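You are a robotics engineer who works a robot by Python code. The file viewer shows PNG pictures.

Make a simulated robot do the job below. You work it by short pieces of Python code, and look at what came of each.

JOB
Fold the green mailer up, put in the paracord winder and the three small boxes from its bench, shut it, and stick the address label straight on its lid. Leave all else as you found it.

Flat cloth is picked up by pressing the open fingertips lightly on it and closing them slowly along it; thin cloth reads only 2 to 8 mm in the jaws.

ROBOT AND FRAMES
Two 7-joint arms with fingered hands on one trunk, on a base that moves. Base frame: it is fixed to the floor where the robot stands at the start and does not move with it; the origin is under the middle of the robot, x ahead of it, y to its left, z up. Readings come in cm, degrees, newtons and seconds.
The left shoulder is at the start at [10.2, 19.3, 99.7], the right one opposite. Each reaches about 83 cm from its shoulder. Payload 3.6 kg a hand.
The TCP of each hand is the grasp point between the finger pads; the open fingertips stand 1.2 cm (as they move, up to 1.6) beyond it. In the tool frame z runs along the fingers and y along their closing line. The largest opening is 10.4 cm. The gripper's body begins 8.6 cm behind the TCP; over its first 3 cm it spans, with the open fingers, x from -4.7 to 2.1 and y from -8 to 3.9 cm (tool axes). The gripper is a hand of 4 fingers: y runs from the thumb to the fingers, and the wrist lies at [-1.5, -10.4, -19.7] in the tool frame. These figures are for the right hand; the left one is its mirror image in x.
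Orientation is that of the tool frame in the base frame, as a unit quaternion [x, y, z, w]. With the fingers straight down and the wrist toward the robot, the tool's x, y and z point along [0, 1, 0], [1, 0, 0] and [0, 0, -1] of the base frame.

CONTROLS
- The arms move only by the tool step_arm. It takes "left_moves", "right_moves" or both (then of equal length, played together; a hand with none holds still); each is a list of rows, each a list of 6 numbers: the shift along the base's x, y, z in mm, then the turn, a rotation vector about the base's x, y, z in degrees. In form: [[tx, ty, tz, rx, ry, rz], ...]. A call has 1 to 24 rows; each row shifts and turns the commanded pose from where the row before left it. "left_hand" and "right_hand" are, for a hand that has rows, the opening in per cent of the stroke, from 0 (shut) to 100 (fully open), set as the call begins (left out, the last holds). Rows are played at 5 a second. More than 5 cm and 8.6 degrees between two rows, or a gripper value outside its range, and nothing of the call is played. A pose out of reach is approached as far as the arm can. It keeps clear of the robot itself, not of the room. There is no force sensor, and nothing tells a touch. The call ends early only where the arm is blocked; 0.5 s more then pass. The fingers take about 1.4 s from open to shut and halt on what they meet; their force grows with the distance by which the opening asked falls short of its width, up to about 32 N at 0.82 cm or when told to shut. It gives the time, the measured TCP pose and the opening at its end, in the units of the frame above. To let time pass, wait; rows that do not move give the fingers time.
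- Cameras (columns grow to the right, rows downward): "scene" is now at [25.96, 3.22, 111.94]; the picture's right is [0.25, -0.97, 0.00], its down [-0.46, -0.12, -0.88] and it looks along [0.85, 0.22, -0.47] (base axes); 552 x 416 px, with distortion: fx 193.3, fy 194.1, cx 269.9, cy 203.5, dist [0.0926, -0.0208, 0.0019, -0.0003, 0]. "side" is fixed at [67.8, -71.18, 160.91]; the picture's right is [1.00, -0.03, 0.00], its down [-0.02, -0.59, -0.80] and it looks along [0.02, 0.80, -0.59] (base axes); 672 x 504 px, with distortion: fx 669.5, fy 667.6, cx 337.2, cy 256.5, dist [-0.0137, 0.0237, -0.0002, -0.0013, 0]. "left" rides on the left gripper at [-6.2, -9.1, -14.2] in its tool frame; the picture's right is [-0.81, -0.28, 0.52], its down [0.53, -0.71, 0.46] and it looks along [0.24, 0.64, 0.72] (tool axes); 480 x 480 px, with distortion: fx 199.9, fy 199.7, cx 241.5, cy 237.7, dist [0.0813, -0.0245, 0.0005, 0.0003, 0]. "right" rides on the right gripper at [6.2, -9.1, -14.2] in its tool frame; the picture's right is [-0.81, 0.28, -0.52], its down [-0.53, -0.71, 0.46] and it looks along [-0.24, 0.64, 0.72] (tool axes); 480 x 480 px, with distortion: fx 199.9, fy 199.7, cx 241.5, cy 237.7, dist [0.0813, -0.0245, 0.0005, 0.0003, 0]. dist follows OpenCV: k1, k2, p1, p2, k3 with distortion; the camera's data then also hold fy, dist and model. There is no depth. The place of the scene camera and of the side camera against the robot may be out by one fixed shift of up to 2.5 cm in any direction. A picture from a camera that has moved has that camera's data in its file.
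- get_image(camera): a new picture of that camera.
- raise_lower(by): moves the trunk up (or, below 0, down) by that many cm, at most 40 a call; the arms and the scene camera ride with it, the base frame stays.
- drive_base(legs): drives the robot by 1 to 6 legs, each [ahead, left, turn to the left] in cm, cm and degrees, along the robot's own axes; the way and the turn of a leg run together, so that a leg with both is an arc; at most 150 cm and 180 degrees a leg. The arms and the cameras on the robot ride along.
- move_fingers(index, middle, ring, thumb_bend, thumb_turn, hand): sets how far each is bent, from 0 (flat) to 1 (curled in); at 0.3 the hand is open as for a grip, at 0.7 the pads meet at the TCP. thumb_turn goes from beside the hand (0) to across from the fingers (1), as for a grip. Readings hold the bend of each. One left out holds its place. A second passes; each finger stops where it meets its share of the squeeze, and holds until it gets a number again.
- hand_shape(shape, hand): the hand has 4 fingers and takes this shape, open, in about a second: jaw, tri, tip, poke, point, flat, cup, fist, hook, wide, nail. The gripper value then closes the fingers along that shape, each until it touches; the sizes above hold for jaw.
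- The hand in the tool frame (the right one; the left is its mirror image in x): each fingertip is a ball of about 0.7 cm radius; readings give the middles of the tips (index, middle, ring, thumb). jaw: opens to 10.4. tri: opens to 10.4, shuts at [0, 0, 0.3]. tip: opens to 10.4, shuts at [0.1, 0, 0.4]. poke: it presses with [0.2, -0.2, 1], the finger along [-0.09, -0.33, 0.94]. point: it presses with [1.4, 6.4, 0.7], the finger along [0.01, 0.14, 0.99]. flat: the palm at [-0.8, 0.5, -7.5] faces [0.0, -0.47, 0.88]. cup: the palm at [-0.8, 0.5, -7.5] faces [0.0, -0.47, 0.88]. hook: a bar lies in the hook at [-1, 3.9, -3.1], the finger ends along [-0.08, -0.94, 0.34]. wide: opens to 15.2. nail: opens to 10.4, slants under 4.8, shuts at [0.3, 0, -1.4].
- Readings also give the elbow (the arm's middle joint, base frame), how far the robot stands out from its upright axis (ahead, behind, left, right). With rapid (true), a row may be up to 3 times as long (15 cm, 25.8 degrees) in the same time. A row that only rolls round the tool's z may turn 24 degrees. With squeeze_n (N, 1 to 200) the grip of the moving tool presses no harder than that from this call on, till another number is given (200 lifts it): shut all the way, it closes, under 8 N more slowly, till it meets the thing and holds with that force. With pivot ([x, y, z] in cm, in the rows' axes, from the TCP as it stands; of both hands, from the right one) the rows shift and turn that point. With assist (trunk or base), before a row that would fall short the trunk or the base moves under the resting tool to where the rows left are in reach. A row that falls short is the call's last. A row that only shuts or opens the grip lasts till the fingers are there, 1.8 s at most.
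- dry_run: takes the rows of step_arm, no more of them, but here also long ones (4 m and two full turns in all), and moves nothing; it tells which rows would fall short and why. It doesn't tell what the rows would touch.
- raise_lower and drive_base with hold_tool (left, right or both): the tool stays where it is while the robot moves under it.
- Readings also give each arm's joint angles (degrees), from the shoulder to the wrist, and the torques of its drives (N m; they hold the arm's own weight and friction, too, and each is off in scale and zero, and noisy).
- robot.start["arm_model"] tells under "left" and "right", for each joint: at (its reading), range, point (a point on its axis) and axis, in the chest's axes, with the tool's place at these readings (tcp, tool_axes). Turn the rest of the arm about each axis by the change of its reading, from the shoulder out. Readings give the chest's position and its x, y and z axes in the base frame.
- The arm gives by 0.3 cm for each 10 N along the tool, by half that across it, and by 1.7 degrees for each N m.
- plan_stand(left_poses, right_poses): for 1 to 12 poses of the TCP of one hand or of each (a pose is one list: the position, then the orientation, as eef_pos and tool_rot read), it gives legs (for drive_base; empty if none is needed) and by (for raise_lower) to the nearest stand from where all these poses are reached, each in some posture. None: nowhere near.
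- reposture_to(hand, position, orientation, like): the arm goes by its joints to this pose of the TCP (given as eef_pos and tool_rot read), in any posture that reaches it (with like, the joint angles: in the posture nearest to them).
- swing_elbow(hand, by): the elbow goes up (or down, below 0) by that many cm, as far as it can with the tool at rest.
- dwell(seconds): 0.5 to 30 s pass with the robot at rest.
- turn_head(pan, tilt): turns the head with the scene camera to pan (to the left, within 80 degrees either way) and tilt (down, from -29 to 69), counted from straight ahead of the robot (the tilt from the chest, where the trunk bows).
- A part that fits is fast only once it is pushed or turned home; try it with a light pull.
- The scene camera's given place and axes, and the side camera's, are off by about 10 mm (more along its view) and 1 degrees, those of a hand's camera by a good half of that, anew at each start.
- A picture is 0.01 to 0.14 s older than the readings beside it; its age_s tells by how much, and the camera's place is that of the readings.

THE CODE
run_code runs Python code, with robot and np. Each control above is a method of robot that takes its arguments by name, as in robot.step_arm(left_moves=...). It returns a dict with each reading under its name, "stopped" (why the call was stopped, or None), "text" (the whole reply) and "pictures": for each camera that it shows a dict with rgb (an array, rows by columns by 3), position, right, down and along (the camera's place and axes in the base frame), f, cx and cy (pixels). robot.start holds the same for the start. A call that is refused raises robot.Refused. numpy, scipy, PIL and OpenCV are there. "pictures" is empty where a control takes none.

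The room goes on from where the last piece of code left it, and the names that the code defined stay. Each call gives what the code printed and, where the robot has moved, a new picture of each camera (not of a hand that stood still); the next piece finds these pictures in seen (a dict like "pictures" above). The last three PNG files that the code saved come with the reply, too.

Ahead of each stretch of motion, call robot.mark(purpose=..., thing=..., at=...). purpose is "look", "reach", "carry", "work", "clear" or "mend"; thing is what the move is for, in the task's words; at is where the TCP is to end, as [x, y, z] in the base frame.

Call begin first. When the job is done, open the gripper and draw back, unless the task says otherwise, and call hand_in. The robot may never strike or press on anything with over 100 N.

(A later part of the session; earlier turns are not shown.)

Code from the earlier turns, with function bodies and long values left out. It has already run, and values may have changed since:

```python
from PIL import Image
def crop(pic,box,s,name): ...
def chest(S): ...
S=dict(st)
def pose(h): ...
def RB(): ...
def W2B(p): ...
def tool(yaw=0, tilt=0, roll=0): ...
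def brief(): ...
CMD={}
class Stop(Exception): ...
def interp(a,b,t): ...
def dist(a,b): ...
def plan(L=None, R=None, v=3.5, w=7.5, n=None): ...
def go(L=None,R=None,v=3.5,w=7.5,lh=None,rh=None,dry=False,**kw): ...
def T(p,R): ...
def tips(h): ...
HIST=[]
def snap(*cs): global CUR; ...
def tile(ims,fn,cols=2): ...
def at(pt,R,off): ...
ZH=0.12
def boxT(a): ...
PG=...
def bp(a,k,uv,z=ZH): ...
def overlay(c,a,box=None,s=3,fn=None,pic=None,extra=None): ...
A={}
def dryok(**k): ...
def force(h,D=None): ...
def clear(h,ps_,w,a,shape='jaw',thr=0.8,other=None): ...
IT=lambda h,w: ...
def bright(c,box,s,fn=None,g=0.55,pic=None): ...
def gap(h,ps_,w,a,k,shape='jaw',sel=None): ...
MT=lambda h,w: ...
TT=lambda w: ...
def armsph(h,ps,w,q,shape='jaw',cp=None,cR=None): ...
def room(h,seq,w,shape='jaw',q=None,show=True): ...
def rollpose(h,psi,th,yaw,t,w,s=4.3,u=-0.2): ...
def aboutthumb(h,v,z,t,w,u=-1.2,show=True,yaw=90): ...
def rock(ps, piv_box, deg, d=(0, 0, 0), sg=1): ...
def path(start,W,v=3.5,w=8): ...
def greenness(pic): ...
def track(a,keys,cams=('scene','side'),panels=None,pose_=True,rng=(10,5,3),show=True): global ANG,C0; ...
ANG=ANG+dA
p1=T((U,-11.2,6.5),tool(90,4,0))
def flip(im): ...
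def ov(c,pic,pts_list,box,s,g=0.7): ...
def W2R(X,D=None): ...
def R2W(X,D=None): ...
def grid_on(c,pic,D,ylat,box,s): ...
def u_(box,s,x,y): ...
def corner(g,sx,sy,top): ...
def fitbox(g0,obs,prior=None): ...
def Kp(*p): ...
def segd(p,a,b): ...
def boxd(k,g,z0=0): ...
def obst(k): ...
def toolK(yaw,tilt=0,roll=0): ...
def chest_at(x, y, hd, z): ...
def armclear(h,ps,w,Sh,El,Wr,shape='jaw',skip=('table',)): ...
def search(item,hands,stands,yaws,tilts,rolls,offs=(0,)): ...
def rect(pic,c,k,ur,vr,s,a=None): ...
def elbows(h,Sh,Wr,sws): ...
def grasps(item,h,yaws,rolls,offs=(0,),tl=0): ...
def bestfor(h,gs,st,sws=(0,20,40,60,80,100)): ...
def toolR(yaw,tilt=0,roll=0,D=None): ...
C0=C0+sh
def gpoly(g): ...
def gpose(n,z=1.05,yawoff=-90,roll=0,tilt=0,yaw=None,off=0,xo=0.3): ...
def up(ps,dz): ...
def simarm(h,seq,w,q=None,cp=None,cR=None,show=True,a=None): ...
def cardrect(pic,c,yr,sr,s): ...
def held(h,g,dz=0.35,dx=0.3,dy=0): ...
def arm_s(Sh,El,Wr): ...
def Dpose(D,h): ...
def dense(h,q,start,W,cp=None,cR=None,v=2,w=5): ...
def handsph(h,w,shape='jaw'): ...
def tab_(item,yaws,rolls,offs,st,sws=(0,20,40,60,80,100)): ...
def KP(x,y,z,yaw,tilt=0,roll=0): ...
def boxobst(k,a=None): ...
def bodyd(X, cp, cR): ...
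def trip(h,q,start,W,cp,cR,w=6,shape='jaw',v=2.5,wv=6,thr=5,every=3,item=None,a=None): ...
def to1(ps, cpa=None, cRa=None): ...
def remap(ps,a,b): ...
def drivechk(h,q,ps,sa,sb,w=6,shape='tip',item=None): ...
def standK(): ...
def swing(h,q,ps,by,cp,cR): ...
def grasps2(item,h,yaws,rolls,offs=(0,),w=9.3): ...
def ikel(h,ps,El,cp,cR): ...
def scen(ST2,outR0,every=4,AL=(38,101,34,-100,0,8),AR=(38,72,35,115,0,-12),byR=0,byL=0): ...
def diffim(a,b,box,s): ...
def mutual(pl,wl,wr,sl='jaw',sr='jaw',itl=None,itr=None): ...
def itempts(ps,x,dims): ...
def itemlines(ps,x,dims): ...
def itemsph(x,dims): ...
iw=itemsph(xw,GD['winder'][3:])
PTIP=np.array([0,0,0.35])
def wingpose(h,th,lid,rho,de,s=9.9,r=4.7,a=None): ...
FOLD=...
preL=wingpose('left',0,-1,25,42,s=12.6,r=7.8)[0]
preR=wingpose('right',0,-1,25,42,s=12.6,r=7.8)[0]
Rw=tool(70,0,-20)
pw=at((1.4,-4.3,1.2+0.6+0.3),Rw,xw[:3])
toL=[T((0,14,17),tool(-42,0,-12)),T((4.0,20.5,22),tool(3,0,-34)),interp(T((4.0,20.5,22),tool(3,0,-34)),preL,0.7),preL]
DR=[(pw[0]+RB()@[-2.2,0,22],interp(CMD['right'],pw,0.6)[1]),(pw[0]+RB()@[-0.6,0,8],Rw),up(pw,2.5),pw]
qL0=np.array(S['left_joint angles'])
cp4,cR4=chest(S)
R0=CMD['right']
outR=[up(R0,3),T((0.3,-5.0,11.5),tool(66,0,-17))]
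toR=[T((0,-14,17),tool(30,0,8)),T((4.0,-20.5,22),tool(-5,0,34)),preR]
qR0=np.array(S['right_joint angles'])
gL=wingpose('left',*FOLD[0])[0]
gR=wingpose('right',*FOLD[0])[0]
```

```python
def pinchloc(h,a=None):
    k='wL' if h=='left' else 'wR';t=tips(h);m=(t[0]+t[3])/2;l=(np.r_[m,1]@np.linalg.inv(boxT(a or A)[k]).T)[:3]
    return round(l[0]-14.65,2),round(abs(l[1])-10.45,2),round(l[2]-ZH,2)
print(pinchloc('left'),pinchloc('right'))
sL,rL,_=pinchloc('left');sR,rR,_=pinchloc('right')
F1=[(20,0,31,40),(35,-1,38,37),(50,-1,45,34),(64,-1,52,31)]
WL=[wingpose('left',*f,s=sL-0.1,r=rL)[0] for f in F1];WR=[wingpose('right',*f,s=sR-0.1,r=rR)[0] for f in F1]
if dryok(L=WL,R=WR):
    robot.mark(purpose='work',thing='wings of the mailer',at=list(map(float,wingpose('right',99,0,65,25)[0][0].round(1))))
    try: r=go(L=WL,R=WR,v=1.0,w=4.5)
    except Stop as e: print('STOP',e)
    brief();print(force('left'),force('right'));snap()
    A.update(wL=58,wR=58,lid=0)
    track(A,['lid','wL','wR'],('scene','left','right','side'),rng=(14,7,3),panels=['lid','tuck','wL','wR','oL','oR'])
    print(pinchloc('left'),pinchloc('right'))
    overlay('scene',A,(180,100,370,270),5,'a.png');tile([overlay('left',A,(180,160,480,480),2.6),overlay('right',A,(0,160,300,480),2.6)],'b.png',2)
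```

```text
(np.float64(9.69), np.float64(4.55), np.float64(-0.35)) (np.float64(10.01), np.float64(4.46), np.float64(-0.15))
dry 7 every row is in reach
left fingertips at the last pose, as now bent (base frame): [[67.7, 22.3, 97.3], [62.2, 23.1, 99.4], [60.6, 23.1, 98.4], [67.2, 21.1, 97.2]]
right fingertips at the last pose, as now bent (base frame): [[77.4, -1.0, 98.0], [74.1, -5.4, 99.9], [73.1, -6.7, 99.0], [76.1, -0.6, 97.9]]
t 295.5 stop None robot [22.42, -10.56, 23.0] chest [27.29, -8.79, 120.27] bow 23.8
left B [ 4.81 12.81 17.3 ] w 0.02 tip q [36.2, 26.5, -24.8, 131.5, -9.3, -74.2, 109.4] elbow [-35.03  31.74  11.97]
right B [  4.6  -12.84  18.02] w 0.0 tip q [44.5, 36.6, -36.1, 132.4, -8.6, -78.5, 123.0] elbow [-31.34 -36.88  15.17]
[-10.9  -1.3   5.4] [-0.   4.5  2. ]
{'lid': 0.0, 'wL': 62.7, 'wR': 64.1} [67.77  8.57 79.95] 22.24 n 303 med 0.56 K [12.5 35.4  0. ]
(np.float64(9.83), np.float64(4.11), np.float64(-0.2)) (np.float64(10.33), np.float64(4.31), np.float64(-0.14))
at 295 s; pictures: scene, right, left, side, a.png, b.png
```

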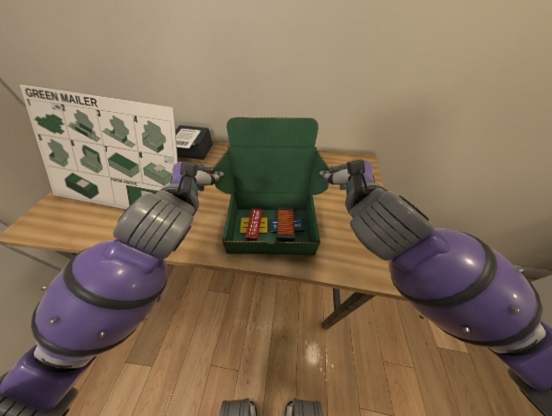

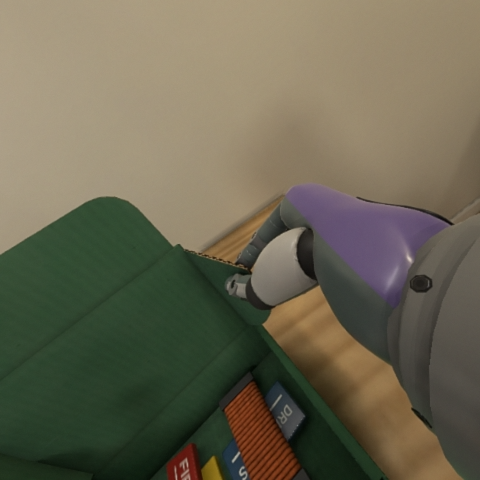

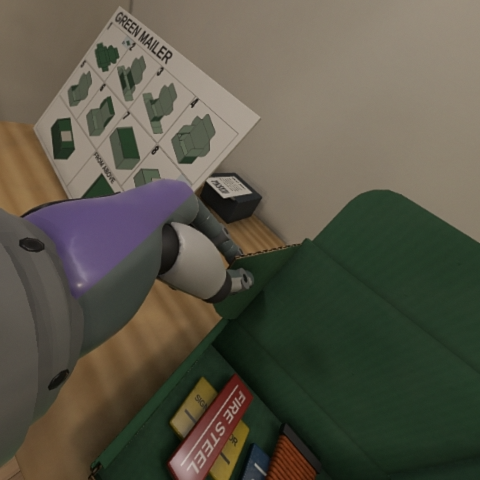

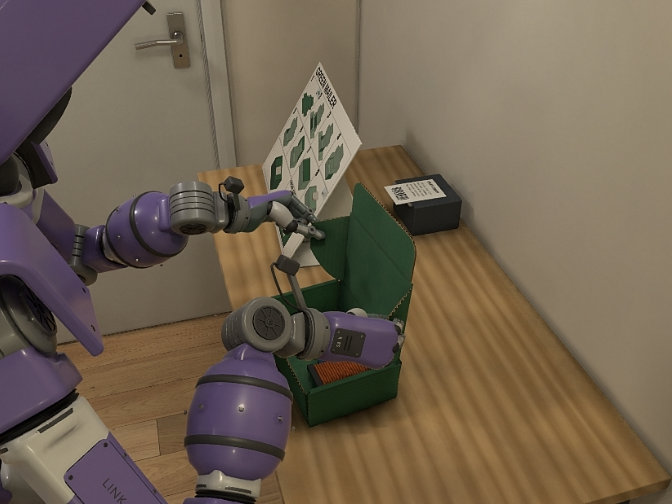

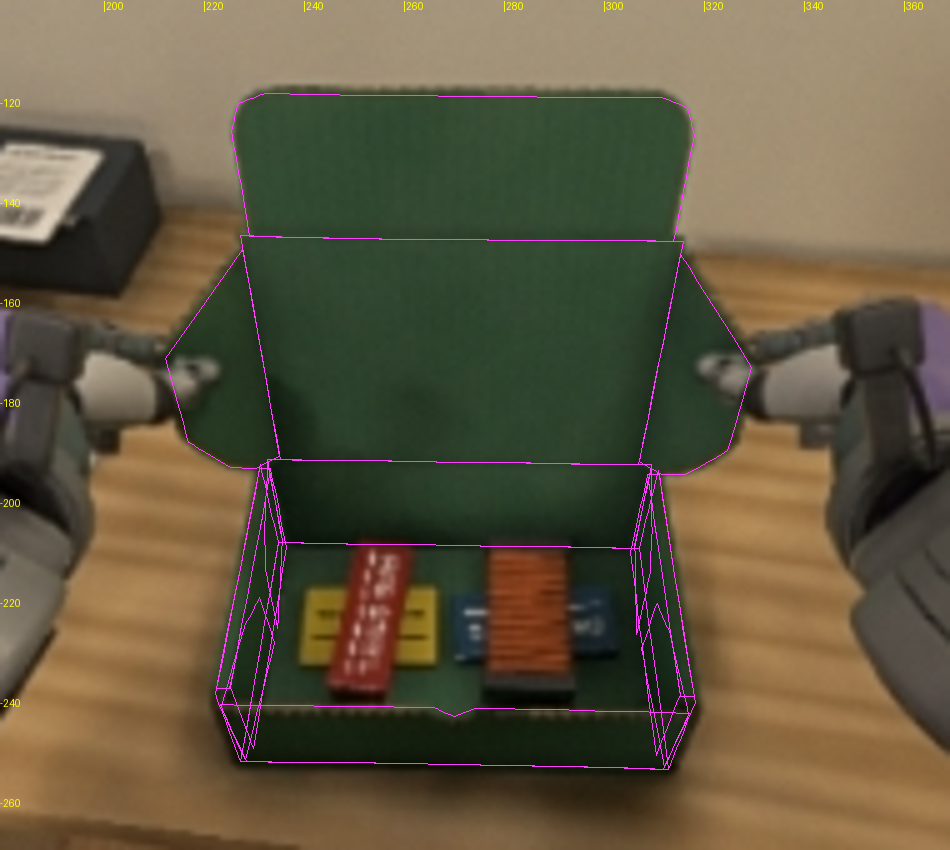

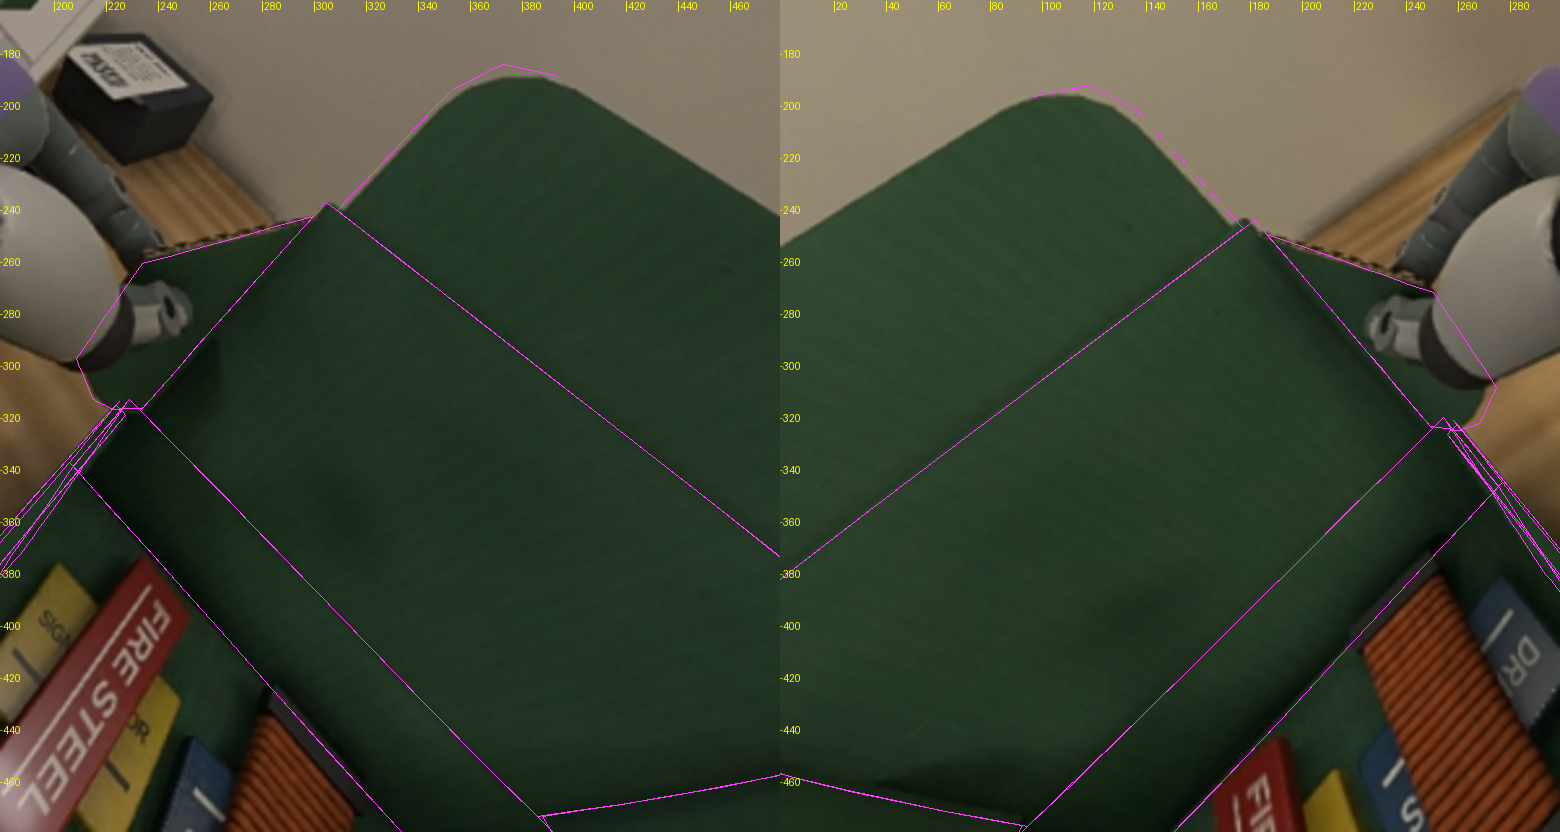

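```python
import inspect
snap()
print(A, C0, ANG)
print(brief() if callable(brief) else None)
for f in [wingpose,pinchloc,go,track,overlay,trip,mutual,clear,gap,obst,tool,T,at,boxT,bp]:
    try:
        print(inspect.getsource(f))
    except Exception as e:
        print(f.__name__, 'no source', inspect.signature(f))
```

```text
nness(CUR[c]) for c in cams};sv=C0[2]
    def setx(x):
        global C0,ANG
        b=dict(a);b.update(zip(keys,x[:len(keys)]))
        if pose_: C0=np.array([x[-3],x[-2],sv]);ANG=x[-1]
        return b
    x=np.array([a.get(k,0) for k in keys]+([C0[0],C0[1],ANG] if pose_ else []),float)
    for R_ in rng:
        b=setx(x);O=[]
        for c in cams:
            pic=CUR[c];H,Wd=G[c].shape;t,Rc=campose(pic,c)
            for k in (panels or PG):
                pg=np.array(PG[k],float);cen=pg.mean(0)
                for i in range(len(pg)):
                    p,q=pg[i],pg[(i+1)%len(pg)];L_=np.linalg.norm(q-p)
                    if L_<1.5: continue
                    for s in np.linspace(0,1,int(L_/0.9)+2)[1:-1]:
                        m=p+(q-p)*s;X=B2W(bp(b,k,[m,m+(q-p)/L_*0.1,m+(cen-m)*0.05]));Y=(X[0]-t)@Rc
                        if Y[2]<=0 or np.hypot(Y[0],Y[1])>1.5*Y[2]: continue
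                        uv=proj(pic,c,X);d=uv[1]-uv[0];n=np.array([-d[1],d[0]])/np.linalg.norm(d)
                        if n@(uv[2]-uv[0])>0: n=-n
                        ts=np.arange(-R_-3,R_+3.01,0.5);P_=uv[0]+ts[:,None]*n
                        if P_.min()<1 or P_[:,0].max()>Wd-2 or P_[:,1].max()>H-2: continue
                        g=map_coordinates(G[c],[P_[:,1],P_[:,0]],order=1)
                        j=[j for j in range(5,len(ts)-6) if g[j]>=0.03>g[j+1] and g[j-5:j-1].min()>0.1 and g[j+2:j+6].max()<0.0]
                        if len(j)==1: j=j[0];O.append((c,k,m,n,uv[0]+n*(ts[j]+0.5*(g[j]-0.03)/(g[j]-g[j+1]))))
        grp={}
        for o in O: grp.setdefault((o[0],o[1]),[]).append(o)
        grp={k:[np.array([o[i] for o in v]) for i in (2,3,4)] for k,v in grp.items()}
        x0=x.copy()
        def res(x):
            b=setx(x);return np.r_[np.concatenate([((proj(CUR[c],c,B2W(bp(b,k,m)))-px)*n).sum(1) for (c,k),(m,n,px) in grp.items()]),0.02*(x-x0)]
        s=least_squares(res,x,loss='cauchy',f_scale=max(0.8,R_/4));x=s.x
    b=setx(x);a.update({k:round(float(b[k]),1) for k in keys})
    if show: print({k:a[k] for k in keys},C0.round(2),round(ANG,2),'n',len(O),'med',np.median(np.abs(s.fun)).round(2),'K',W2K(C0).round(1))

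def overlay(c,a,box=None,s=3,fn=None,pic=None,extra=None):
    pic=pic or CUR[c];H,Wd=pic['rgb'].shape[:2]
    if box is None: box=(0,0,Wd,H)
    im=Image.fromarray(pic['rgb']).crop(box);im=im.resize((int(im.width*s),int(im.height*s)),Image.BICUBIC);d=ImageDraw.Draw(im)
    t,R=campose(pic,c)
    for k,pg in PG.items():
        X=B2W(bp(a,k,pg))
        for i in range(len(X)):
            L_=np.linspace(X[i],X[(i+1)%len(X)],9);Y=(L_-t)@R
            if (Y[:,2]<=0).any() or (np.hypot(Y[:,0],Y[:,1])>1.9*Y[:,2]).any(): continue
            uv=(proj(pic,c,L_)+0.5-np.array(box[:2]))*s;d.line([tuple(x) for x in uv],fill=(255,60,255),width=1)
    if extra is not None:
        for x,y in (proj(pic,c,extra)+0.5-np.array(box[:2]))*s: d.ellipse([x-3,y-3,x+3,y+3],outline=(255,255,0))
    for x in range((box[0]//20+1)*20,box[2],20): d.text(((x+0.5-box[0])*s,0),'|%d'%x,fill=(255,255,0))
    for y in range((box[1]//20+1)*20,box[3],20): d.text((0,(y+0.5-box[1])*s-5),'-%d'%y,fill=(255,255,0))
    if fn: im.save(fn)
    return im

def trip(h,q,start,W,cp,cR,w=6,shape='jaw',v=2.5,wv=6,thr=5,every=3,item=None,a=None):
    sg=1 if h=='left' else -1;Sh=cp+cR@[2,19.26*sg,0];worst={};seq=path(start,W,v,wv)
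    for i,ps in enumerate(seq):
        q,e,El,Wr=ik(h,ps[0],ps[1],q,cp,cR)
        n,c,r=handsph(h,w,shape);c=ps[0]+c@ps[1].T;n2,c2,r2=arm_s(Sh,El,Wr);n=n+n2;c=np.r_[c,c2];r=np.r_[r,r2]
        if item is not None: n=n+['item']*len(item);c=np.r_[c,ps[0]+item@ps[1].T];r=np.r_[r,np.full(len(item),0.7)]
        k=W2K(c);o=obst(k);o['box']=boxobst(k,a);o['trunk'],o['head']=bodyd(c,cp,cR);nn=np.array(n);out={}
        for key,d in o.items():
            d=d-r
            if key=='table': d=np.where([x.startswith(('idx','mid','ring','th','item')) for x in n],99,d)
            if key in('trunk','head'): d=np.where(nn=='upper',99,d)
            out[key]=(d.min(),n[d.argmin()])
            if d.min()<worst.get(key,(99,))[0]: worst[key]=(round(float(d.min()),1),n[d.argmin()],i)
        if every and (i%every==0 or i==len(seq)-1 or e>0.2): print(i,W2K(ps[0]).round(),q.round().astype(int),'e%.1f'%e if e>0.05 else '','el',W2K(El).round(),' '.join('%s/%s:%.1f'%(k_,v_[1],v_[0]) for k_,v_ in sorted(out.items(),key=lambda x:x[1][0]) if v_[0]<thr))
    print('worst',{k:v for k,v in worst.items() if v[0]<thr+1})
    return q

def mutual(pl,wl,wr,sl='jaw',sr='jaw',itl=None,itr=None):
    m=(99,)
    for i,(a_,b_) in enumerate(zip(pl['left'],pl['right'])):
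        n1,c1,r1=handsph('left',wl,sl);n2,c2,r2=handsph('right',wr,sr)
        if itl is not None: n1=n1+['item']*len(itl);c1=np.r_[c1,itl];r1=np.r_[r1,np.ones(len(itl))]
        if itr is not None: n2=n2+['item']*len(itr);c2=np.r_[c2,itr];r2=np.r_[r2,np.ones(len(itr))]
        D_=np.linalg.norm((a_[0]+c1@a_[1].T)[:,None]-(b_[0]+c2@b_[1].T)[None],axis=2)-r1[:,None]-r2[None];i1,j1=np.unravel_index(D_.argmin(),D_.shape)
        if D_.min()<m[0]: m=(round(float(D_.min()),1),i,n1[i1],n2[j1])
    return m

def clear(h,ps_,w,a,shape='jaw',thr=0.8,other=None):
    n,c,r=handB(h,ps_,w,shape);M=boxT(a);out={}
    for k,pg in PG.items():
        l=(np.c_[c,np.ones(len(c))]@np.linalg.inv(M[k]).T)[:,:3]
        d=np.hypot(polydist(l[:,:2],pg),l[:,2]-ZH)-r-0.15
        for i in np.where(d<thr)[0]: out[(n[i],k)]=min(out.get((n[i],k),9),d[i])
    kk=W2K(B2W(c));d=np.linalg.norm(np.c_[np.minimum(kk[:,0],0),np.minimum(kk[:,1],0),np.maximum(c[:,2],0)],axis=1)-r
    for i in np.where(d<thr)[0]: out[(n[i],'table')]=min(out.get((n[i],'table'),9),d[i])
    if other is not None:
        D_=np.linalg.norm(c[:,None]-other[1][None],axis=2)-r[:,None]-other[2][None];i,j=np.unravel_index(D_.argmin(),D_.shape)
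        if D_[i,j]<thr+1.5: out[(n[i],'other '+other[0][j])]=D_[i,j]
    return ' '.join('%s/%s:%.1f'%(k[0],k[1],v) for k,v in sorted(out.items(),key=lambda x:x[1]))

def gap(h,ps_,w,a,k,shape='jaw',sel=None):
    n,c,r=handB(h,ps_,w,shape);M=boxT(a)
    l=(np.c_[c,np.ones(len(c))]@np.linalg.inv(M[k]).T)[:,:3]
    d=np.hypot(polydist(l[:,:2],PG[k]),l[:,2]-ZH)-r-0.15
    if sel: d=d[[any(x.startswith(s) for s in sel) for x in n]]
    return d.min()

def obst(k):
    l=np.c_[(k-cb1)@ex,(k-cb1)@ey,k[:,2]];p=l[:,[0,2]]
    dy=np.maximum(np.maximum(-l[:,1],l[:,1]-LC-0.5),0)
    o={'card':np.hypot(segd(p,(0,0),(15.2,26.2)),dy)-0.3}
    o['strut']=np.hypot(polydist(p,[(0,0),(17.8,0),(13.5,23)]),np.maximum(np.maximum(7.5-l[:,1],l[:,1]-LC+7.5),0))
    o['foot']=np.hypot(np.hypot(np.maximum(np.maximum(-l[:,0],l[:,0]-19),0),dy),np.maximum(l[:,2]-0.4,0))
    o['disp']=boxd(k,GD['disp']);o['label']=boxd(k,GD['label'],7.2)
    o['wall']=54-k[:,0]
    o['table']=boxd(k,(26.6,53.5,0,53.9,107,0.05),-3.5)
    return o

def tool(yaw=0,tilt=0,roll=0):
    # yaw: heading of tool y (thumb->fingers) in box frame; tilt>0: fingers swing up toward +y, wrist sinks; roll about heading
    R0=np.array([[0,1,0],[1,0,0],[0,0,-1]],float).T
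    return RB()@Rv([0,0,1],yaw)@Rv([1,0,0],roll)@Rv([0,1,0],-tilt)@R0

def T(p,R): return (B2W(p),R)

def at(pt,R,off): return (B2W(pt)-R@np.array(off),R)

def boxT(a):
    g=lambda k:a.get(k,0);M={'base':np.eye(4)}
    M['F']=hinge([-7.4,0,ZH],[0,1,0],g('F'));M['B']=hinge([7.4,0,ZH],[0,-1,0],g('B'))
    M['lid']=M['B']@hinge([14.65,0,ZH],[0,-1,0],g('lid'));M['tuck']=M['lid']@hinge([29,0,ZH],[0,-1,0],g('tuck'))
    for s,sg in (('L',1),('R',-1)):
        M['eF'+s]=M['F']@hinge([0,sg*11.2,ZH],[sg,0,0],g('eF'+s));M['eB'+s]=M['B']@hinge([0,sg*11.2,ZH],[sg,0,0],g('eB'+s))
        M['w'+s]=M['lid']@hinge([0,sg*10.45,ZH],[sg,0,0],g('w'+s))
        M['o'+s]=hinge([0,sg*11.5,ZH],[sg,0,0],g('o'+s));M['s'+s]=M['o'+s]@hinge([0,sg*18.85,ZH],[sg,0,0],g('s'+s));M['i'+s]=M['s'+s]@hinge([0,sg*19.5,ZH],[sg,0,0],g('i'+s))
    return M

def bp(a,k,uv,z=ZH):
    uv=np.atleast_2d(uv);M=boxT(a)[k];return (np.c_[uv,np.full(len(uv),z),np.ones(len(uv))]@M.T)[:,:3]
at 295 s; pictures: none, as the robot has not moved
```

```python
print(A,C0,ANG)
print(PG)
print(PTIP, IT,MT,TT, ZH)
print({h:pose(h) for h in ('left','right')})
for h in ('left','right'): print(h,tips(h),pinchloc(h))
tile([overlay('scene',A,(120,80,440,400),2.2),overlay('side',A,(220,100,500,340),2.9)],'a.png',2)
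tile([overlay('left',A,None,1.6),overlay('right',A,None,1.6)],'b.png',2)
```

```text
{'F': 86, 'eFL': np.float64(95.3), 'eFR': 94, 'eBR': np.float64(95.7), 'B': 85.6, 'lid': 0.0, 'eBL': np.float64(95.8), 'oL': 90, 'sL': 90, 'iL': 90, 'oR': 90, 'sR': 90, 'iR': 90, 'wL': 62.7, 'wR': 64.1, 'tuck': 0} [67.77  8.57 79.95] 22.23572983555817
{'base': [(-7.4, -11.5), (-7.4, 11.5), (7.4, 11.5), (7.4, -11.5)], 'F': [(-7.4, -11.2), (-14.6, -11.2), (-14.6, -1), (-13.6, 0), (-14.6, 1), (-14.6, 11.2), (-7.4, 11.2)], 'B': [(7.4, -11.2), (14.65, -11.2), (14.65, 11.2), (7.4, 11.2)], 'lid': [(14.65, -10.45), (29, -10.45), (29, 10.45), (14.65, 10.45)], 'tuck': [(29, -10), (34, -10), (35.15, -9.5), (35.6, -8.3), (35.6, 8.3), (35.15, 9.5), (34, 10), (29, 10)], 'eFL': [(-7.65, 11.2), (-14.4, 11.2), (-14.05, 15.9), (-12.85, 18.2), (-7.65, 18.2)], 'eBL': [(7.65, 11.2), (14.4, 11.2), (14.05, 15.9), (12.85, 18.2), (7.65, 18.2)], 'wL': [(14.9, 10.45), (15.7, 12.6), (17.3, 14.4), (21, 16.8), (26.1, 16.8), (28.3, 10.45)], 'oL': [(-7.4, 11.5), (-7.4, 18.85), (7.4, 18.85), (7.4, 11.5)], 'sL': [(-7.1, 18.85), (-7.1, 19.5), (7.1, 19.5), (7.1, 18.85)], 'iL': [(-7.05, 19.5), (-6.8, 26.55), (6.8, 26.55), (7.05, 19.5)], 'eFR': [(-7.65, -11.2), (-14.4, -11.2), (-14.05, -15.9), (-12.85, -18.2), (-7.65, -18.2)], 'eBR': [(7.65, -11.2), (14.4, -11.2), (14.05, -15.9), (12.85, -18.2), (7.65, -18.2)], 'wR': [(14.9, -10.45), (15.7, -12.6), (17.3, -14.4), (21, -16.8), (26.1, -16.8), (28.3, -10.45)], 'oR': [(-7.4, -11.5), (-7.4, -18.85), (7.4, -18.85), (7.4, -11.5)], 'sR': [(-7.1, -18.85), (-7.1, -19.5), (7.1, -19.5), (7.1, -18.85)], 'iR': [(-7.05, -19.5), (-6.8, -26.55), (6.8, -26.55), (7.05, -19.5)]}
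[0.   0.   0.35] <function <lambda> at 0x7fde14193c40> <function <lambda> at 0x7fddfc1a5580> <function <lambda> at 0x7fddfc1a5940> 0.12
{'left': (array([67.36, 22.24, 97.25]), array([[-0.5 ,  0.26,  0.83],
       [ 0.13,  0.97, -0.23],
       [-0.86, -0.  , -0.52]])), 'right': (array([77.02, -1.53, 97.97]), array([[ 0.25,  0.87,  0.42],
       [ 0.45, -0.49,  0.75],
       [ 0.86,  0.  , -0.52]]))}
left [[ 5.71 12.97 17.39]
 [ 0.36 16.07 19.61]
 [-0.95 16.66 18.59]
 [ 4.61 12.06 17.44]] (np.float64(9.83), np.float64(4.11), np.float64(-0.2))
right [[  5.49 -12.85  17.93]
 [  0.27 -15.91  20.23]
 [ -0.89 -16.84  19.28]
 [  4.39 -12.07  17.95]] (np.float64(10.33), np.float64(4.31), np.float64(-0.14))
at 295 s; pictures: a.png, b.png
```

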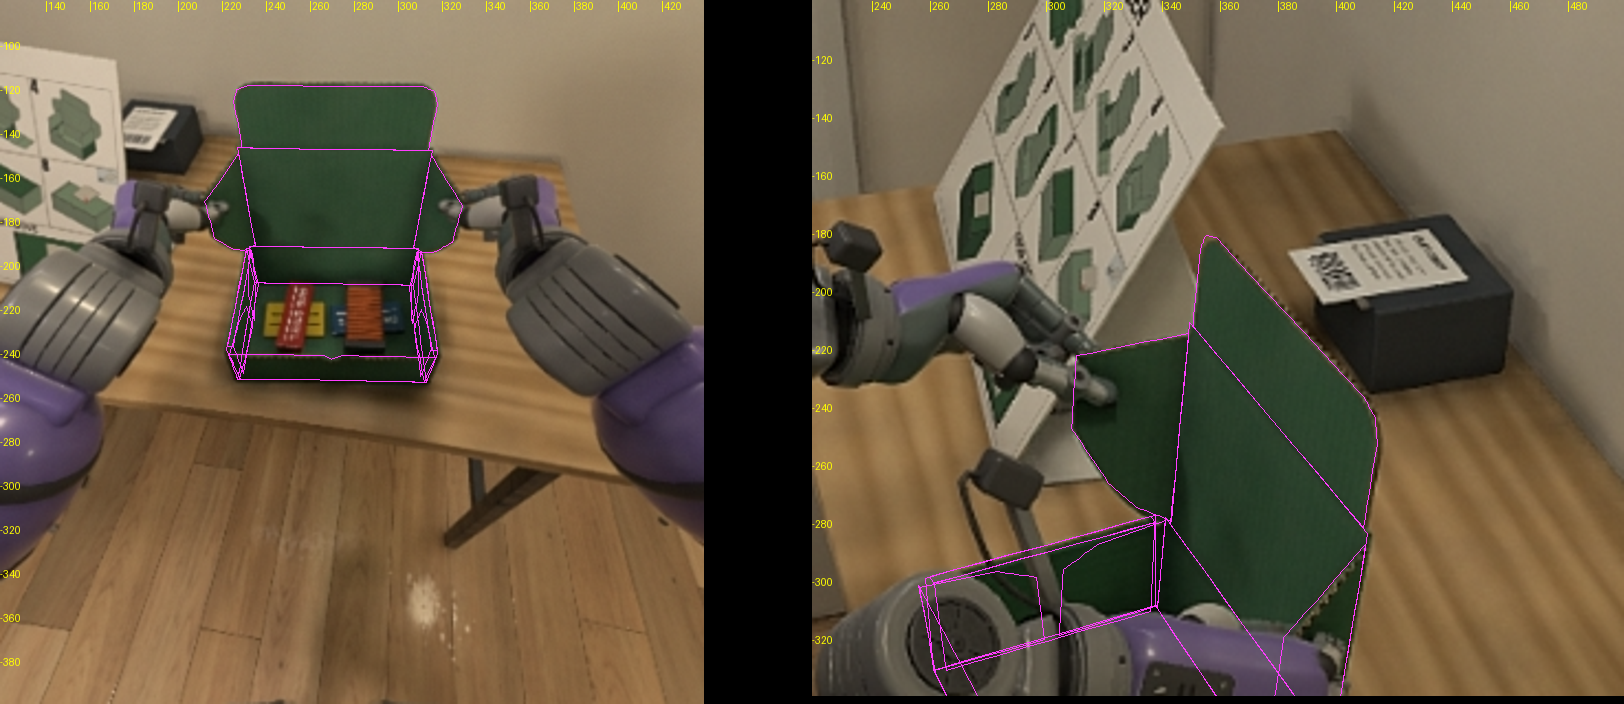

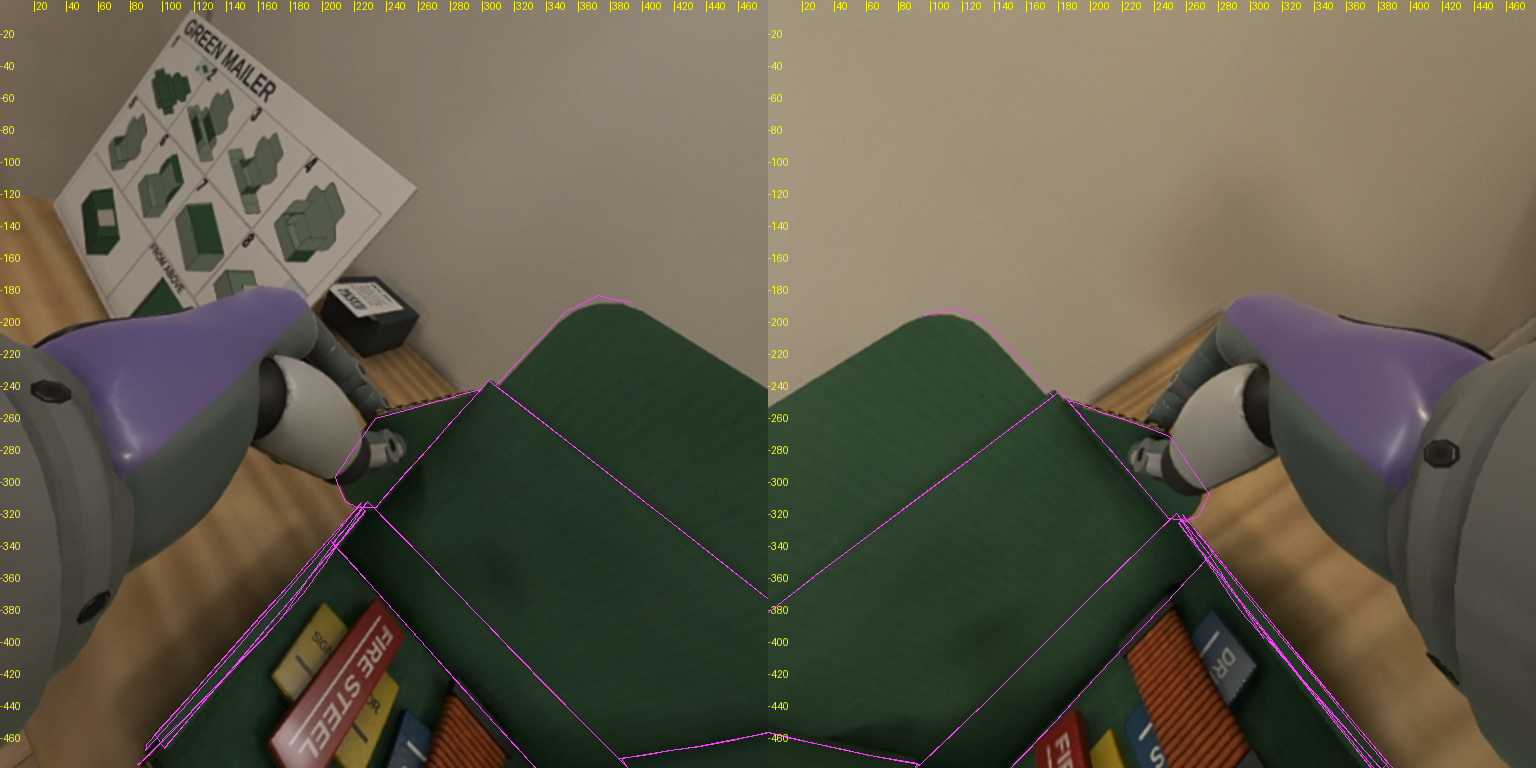

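```python
print(sL,rL,sR,rR)
for h,s_,r_ in (('left',sL,rL),('right',sR,rR)):
    print(h,dist(CMD[h],wingpose(h,64,-1,52,31,s=s_,r=r_)[0]))
WP=[(75,-2,57,28),(88,-1,62,26),(99,0,65,25)]
L_=[wingpose('left',*w_,s=sL,r=rL)[0] for w_ in WP];R_=[wingpose('right',*w_,s=sR,r=rR)[0] for w_ in WP]
print(dryok(L=L_,R=R_,v=1.0,w=3))
pl=plan(L_,R_,1.0,3);print(len(pl['left']),mutual(pl,0.3,0.3,'tip','tip'))
```

```text
9.69 4.55 10.01 4.46
left (np.float64(0.10208375671127479), np.float64(0.3427030101407105))
right (np.float64(0.16241236889457503), np.float64(0.34270301014071386))
dry 7 every row is in reach
left fingertips at the last pose, as now bent (base frame): [[68.3, 19.9, 97.5], [62.0, 19.4, 99.1], [60.6, 19.2, 97.9], [67.9, 18.6, 97.5]]
right fingertips at the last pose, as now bent (base frame): [[75.9, 1.0, 98.0], [71.2, -3.0, 99.6], [70.2, -3.8, 98.5], [74.8, 1.7, 98.0]]
True
7 (6.7, 6, 'wrist', 'wrist')
at 295 s; pictures: scene, side
```

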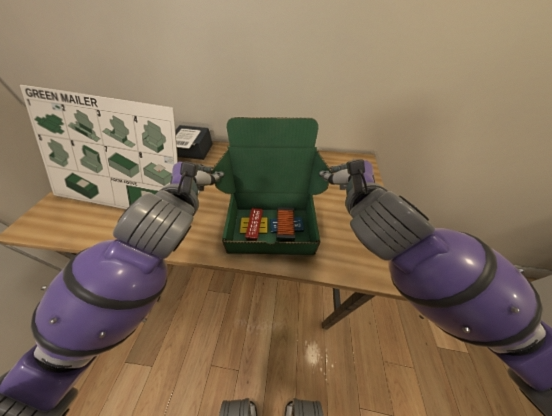

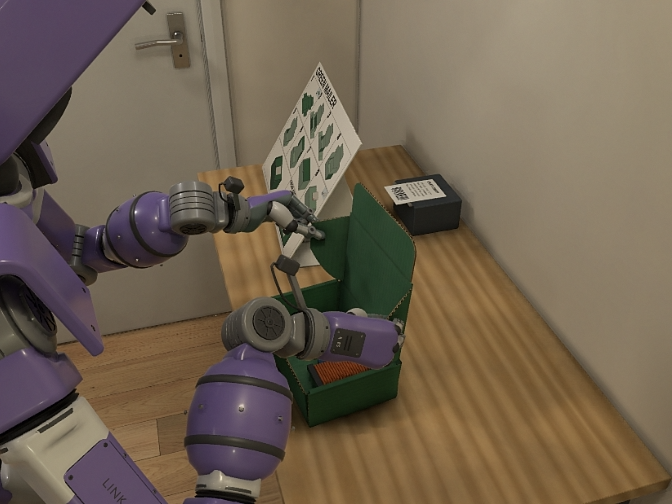

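```python
robot.mark(purpose='work',thing="green mailer's lid wings",at=[float(x) for x in R_[-1][0]])
r=go(L=L_,R=R_,v=1.0,w=3)
snap()
A.update(wL=98,wR=98,lid=0)
track(A,['wL','wR','lid','B','tuck'],['scene','side','left','right'],panels=['lid','tuck','wL','wR','oL','oR'])
for h in ('left','right'): print(h,tips(h)[[0,3]],pinchloc(h),W2B(pose(h)[0])-W2B(CMD[h][0]))
tile([overlay('scene',A,(120,80,440,400),2.2),overlay('side',A,(220,160,500,440),2.6)],'a.png',2)
tile([overlay('left',A,None,1.6),overlay('right',A,None,1.6)],'b.png',2)
```

```text
{'wL': 98.9, 'wR': 99.2, 'lid': -2.2, 'B': 86.8, 'tuck': 2.5} [67.8   8.79 79.95] 21.43 n 290 med 0.77 K [12.6 35.6  0. ]
left [[ 4.6  10.54 17.59]
 [ 3.74  9.25 17.72]] (np.float64(9.91), np.float64(4.62), np.float64(-0.16)) [ 0.07  0.42 -0.  ]
right [[  4.63 -10.77  18.07]
 [  3.83  -9.4   18.28]] (np.float64(10.43), np.float64(4.58), np.float64(-0.37)) [-0.05 -0.39  0.32]
at 297 s; pictures: scene, right, left, side, a.png, b.png
```

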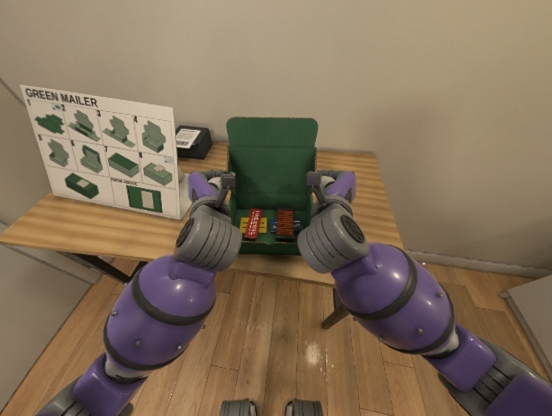

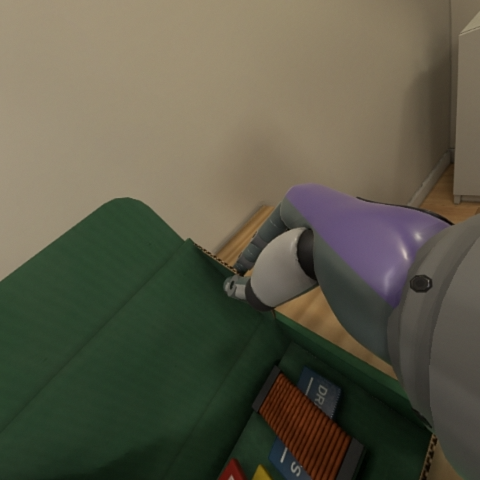

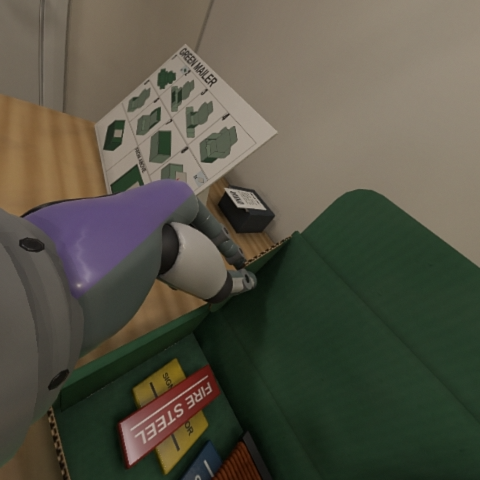

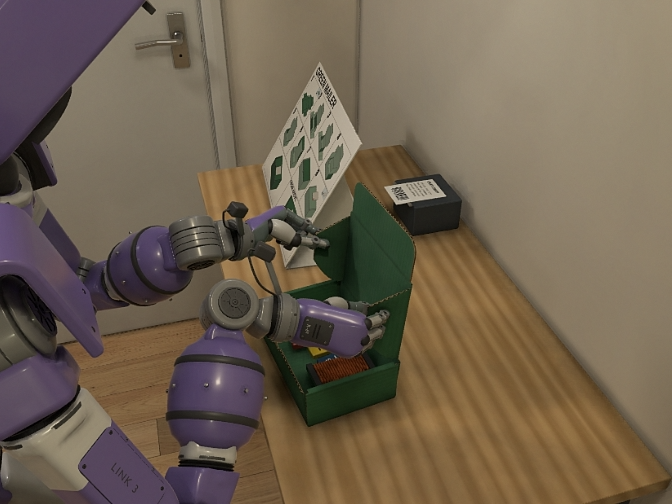

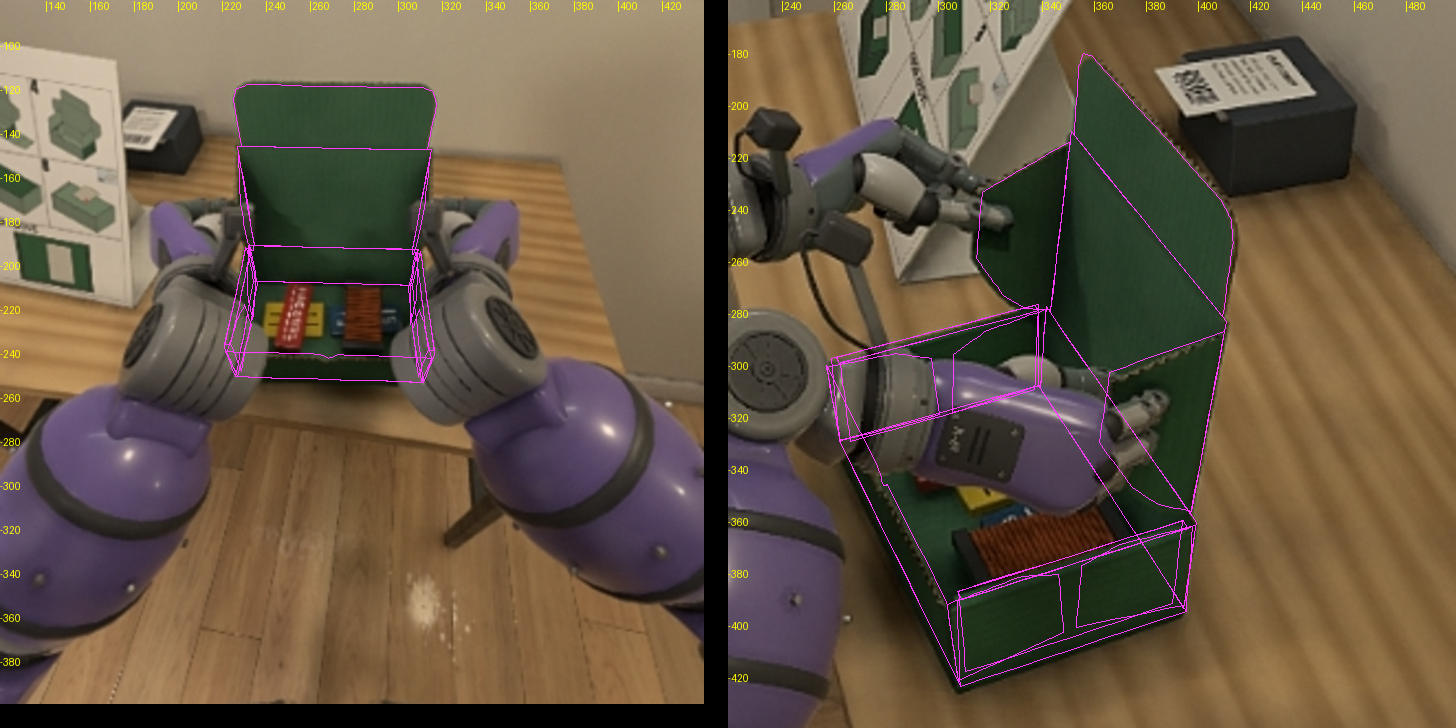

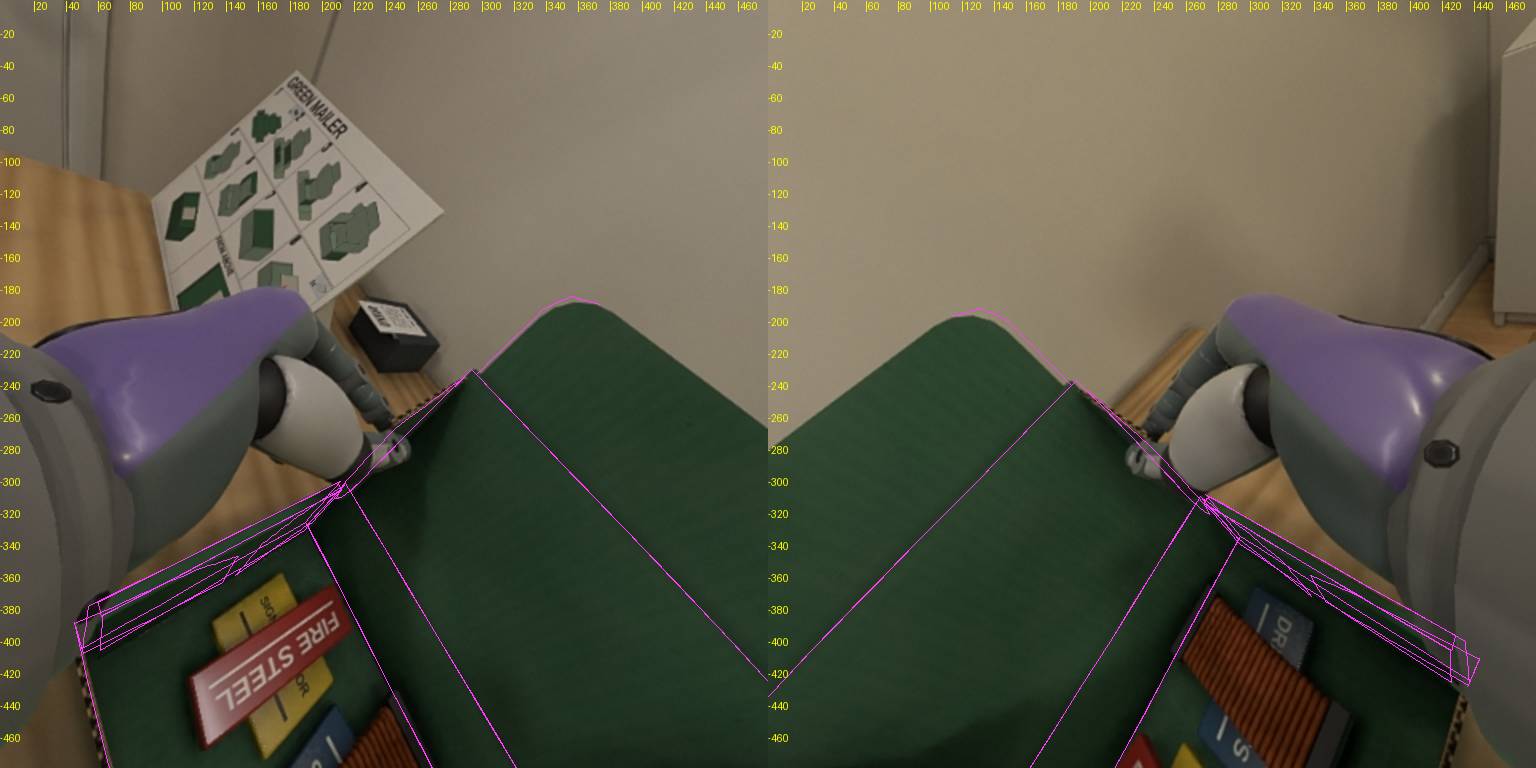

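```python
print(len(HIST))
p0=HIST[-2]['side']['rgb'].astype(int);p1=HIST[-1]['side']['rgb'].astype(int)
box=(290,330,420,440)
def crop(a,box,s): 
    im=Image.fromarray(np.clip(a,0,255).astype(np.uint8)).crop(box);return im.resize((im.width*s,im.height*s),Image.BICUBIC)
tile([crop(p0*1.6,box,5),crop(p1*1.6,box,5),crop(128+3*(p1-p0),box,5)],'a.png',3)
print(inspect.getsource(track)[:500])
```

```text
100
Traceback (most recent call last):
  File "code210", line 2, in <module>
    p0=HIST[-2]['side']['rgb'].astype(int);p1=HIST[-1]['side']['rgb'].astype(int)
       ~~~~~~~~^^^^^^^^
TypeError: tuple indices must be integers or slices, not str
at 297 s; pictures: none, as the robot has not moved
```

```python
print([type(x) for x in HIST[-1]])
hp=lambda i:[x for x in HIST[i] if isinstance(x,dict) and 'side' in x][0]
p0=hp(-2)['side']['rgb'].astype(int);p1=hp(-1)['side']['rgb'].astype(int)
box=(290,330,420,440)
def crop(a,box,s): 
    im=Image.fromarray(np.clip(a,0,255).astype(np.uint8)).crop(box);return im.resize((im.width*s,im.height*s),Image.BICUBIC)
tile([crop(p0*1.6,box,4),crop(p1*1.6,box,4),crop(128+3*(p1-p0),box,4)],'a.png',3)
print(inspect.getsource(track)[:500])
```

```text
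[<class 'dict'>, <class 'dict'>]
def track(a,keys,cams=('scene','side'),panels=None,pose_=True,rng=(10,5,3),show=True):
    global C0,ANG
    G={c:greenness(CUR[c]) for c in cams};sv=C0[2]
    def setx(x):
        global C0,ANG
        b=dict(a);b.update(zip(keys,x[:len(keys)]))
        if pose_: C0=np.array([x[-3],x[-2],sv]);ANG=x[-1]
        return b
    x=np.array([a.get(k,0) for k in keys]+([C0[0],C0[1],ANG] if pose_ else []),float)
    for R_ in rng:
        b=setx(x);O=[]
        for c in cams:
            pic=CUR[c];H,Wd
at 297 s; pictures: a.png
```

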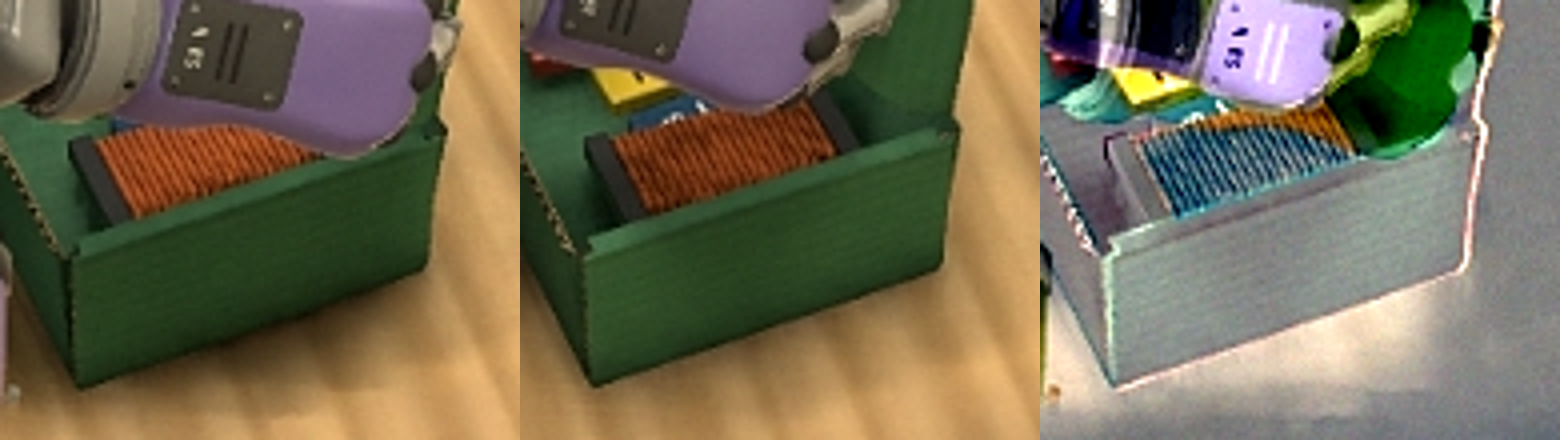

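```python
C0=np.array([67.78,8.65,79.95]);ANG=22.0;A.update(B=85.6,lid=0,tuck=0)
WP=[(101,12,65,22),(101,24,65,19)]
L_=[wingpose('left',*w_,s=sL,r=rL)[0] for w_ in WP];R_=[wingpose('right',*w_,s=sR,r=rR)[0] for w_ in WP]
print([W2B(x[0]).round(2) for x in [CMD['left']]+L_]);print([W2B(x[0]).round(2) for x in [CMD['right']]+R_])
pl=plan(L_,R_,0.9,3);print(len(pl['left']),mutual(pl,0.3,0.3,'tip','tip'))
if dryok(L=L_,R=R_,v=0.9,w=3):
    robot.mark(purpose='work',thing="green mailer's lid",at=[float(x) for x in R_[-1][0]])
    r=go(L=L_,R=R_,v=0.9,w=3)
    snap()
    A.update(wL=100,wR=100,lid=22)
    track(A,['wL','wR','lid','B','tuck'],['scene','side','left','right'],panels=['lid','tuck','wL','wR','oL','oR'])
    for h in ('left','right'): print(h,tips(h)[[0,3]],pinchloc(h),W2B(pose(h)[0])-W2B(CMD[h][0]))
    tile([overlay('scene',A,(120,80,440,400),2.2),overlay('side',A,(220,160,500,440),2.6)],'a.png',2)
    tile([overlay('left',A,None,1.6),overlay('right',A,None,1.6)],'b.png',2)
```

```text
[array([ 3.85,  9.81, 17.5 ]), array([ 1.95,  9.72, 16.49]), array([ 0.2 ,  9.72, 15.09])]
[array([ 4.05, -9.95, 17.82]), array([ 2.  , -9.74, 16.82]), array([ 0.17, -9.74, 15.42])]
6 (6.7, 0, 'wrist', 'wrist')
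dry 6 every row is in reach
left fingertips at the last pose, as now bent (base frame): [[64.9, 18.5, 95.1], [58.5, 17.9, 96.0], [57.3, 17.8, 94.7], [64.7, 17.0, 95.2]]
right fingertips at the last pose, as now bent (base frame): [[72.3, -0.4, 95.6], [67.4, -4.3, 96.6], [66.5, -5.1, 95.4], [71.0, 0.6, 95.7]]
{'wL': 100.4, 'wR': 108.7, 'lid': 18.8, 'B': 86.9, 'tuck': 2.1} [67.46  8.51 79.95] 21.1 n 283 med 0.73 K [12.2 35.5  0. ]
left [[ 1.3  10.73 15.33]
 [ 0.43  9.25 15.3 ]] (np.float64(9.53), np.float64(4.52), np.float64(-0.37)) [0.12 0.47 0.18]
right [[  1.48 -10.43  16.  ]
 [  0.49  -9.24  15.73]] (np.float64(10.03), np.float64(4.23), np.float64(-0.78)) [ 0.07 -0.42  0.55]
at 299 s; pictures: scene, right, left, side, a.png, b.png
```

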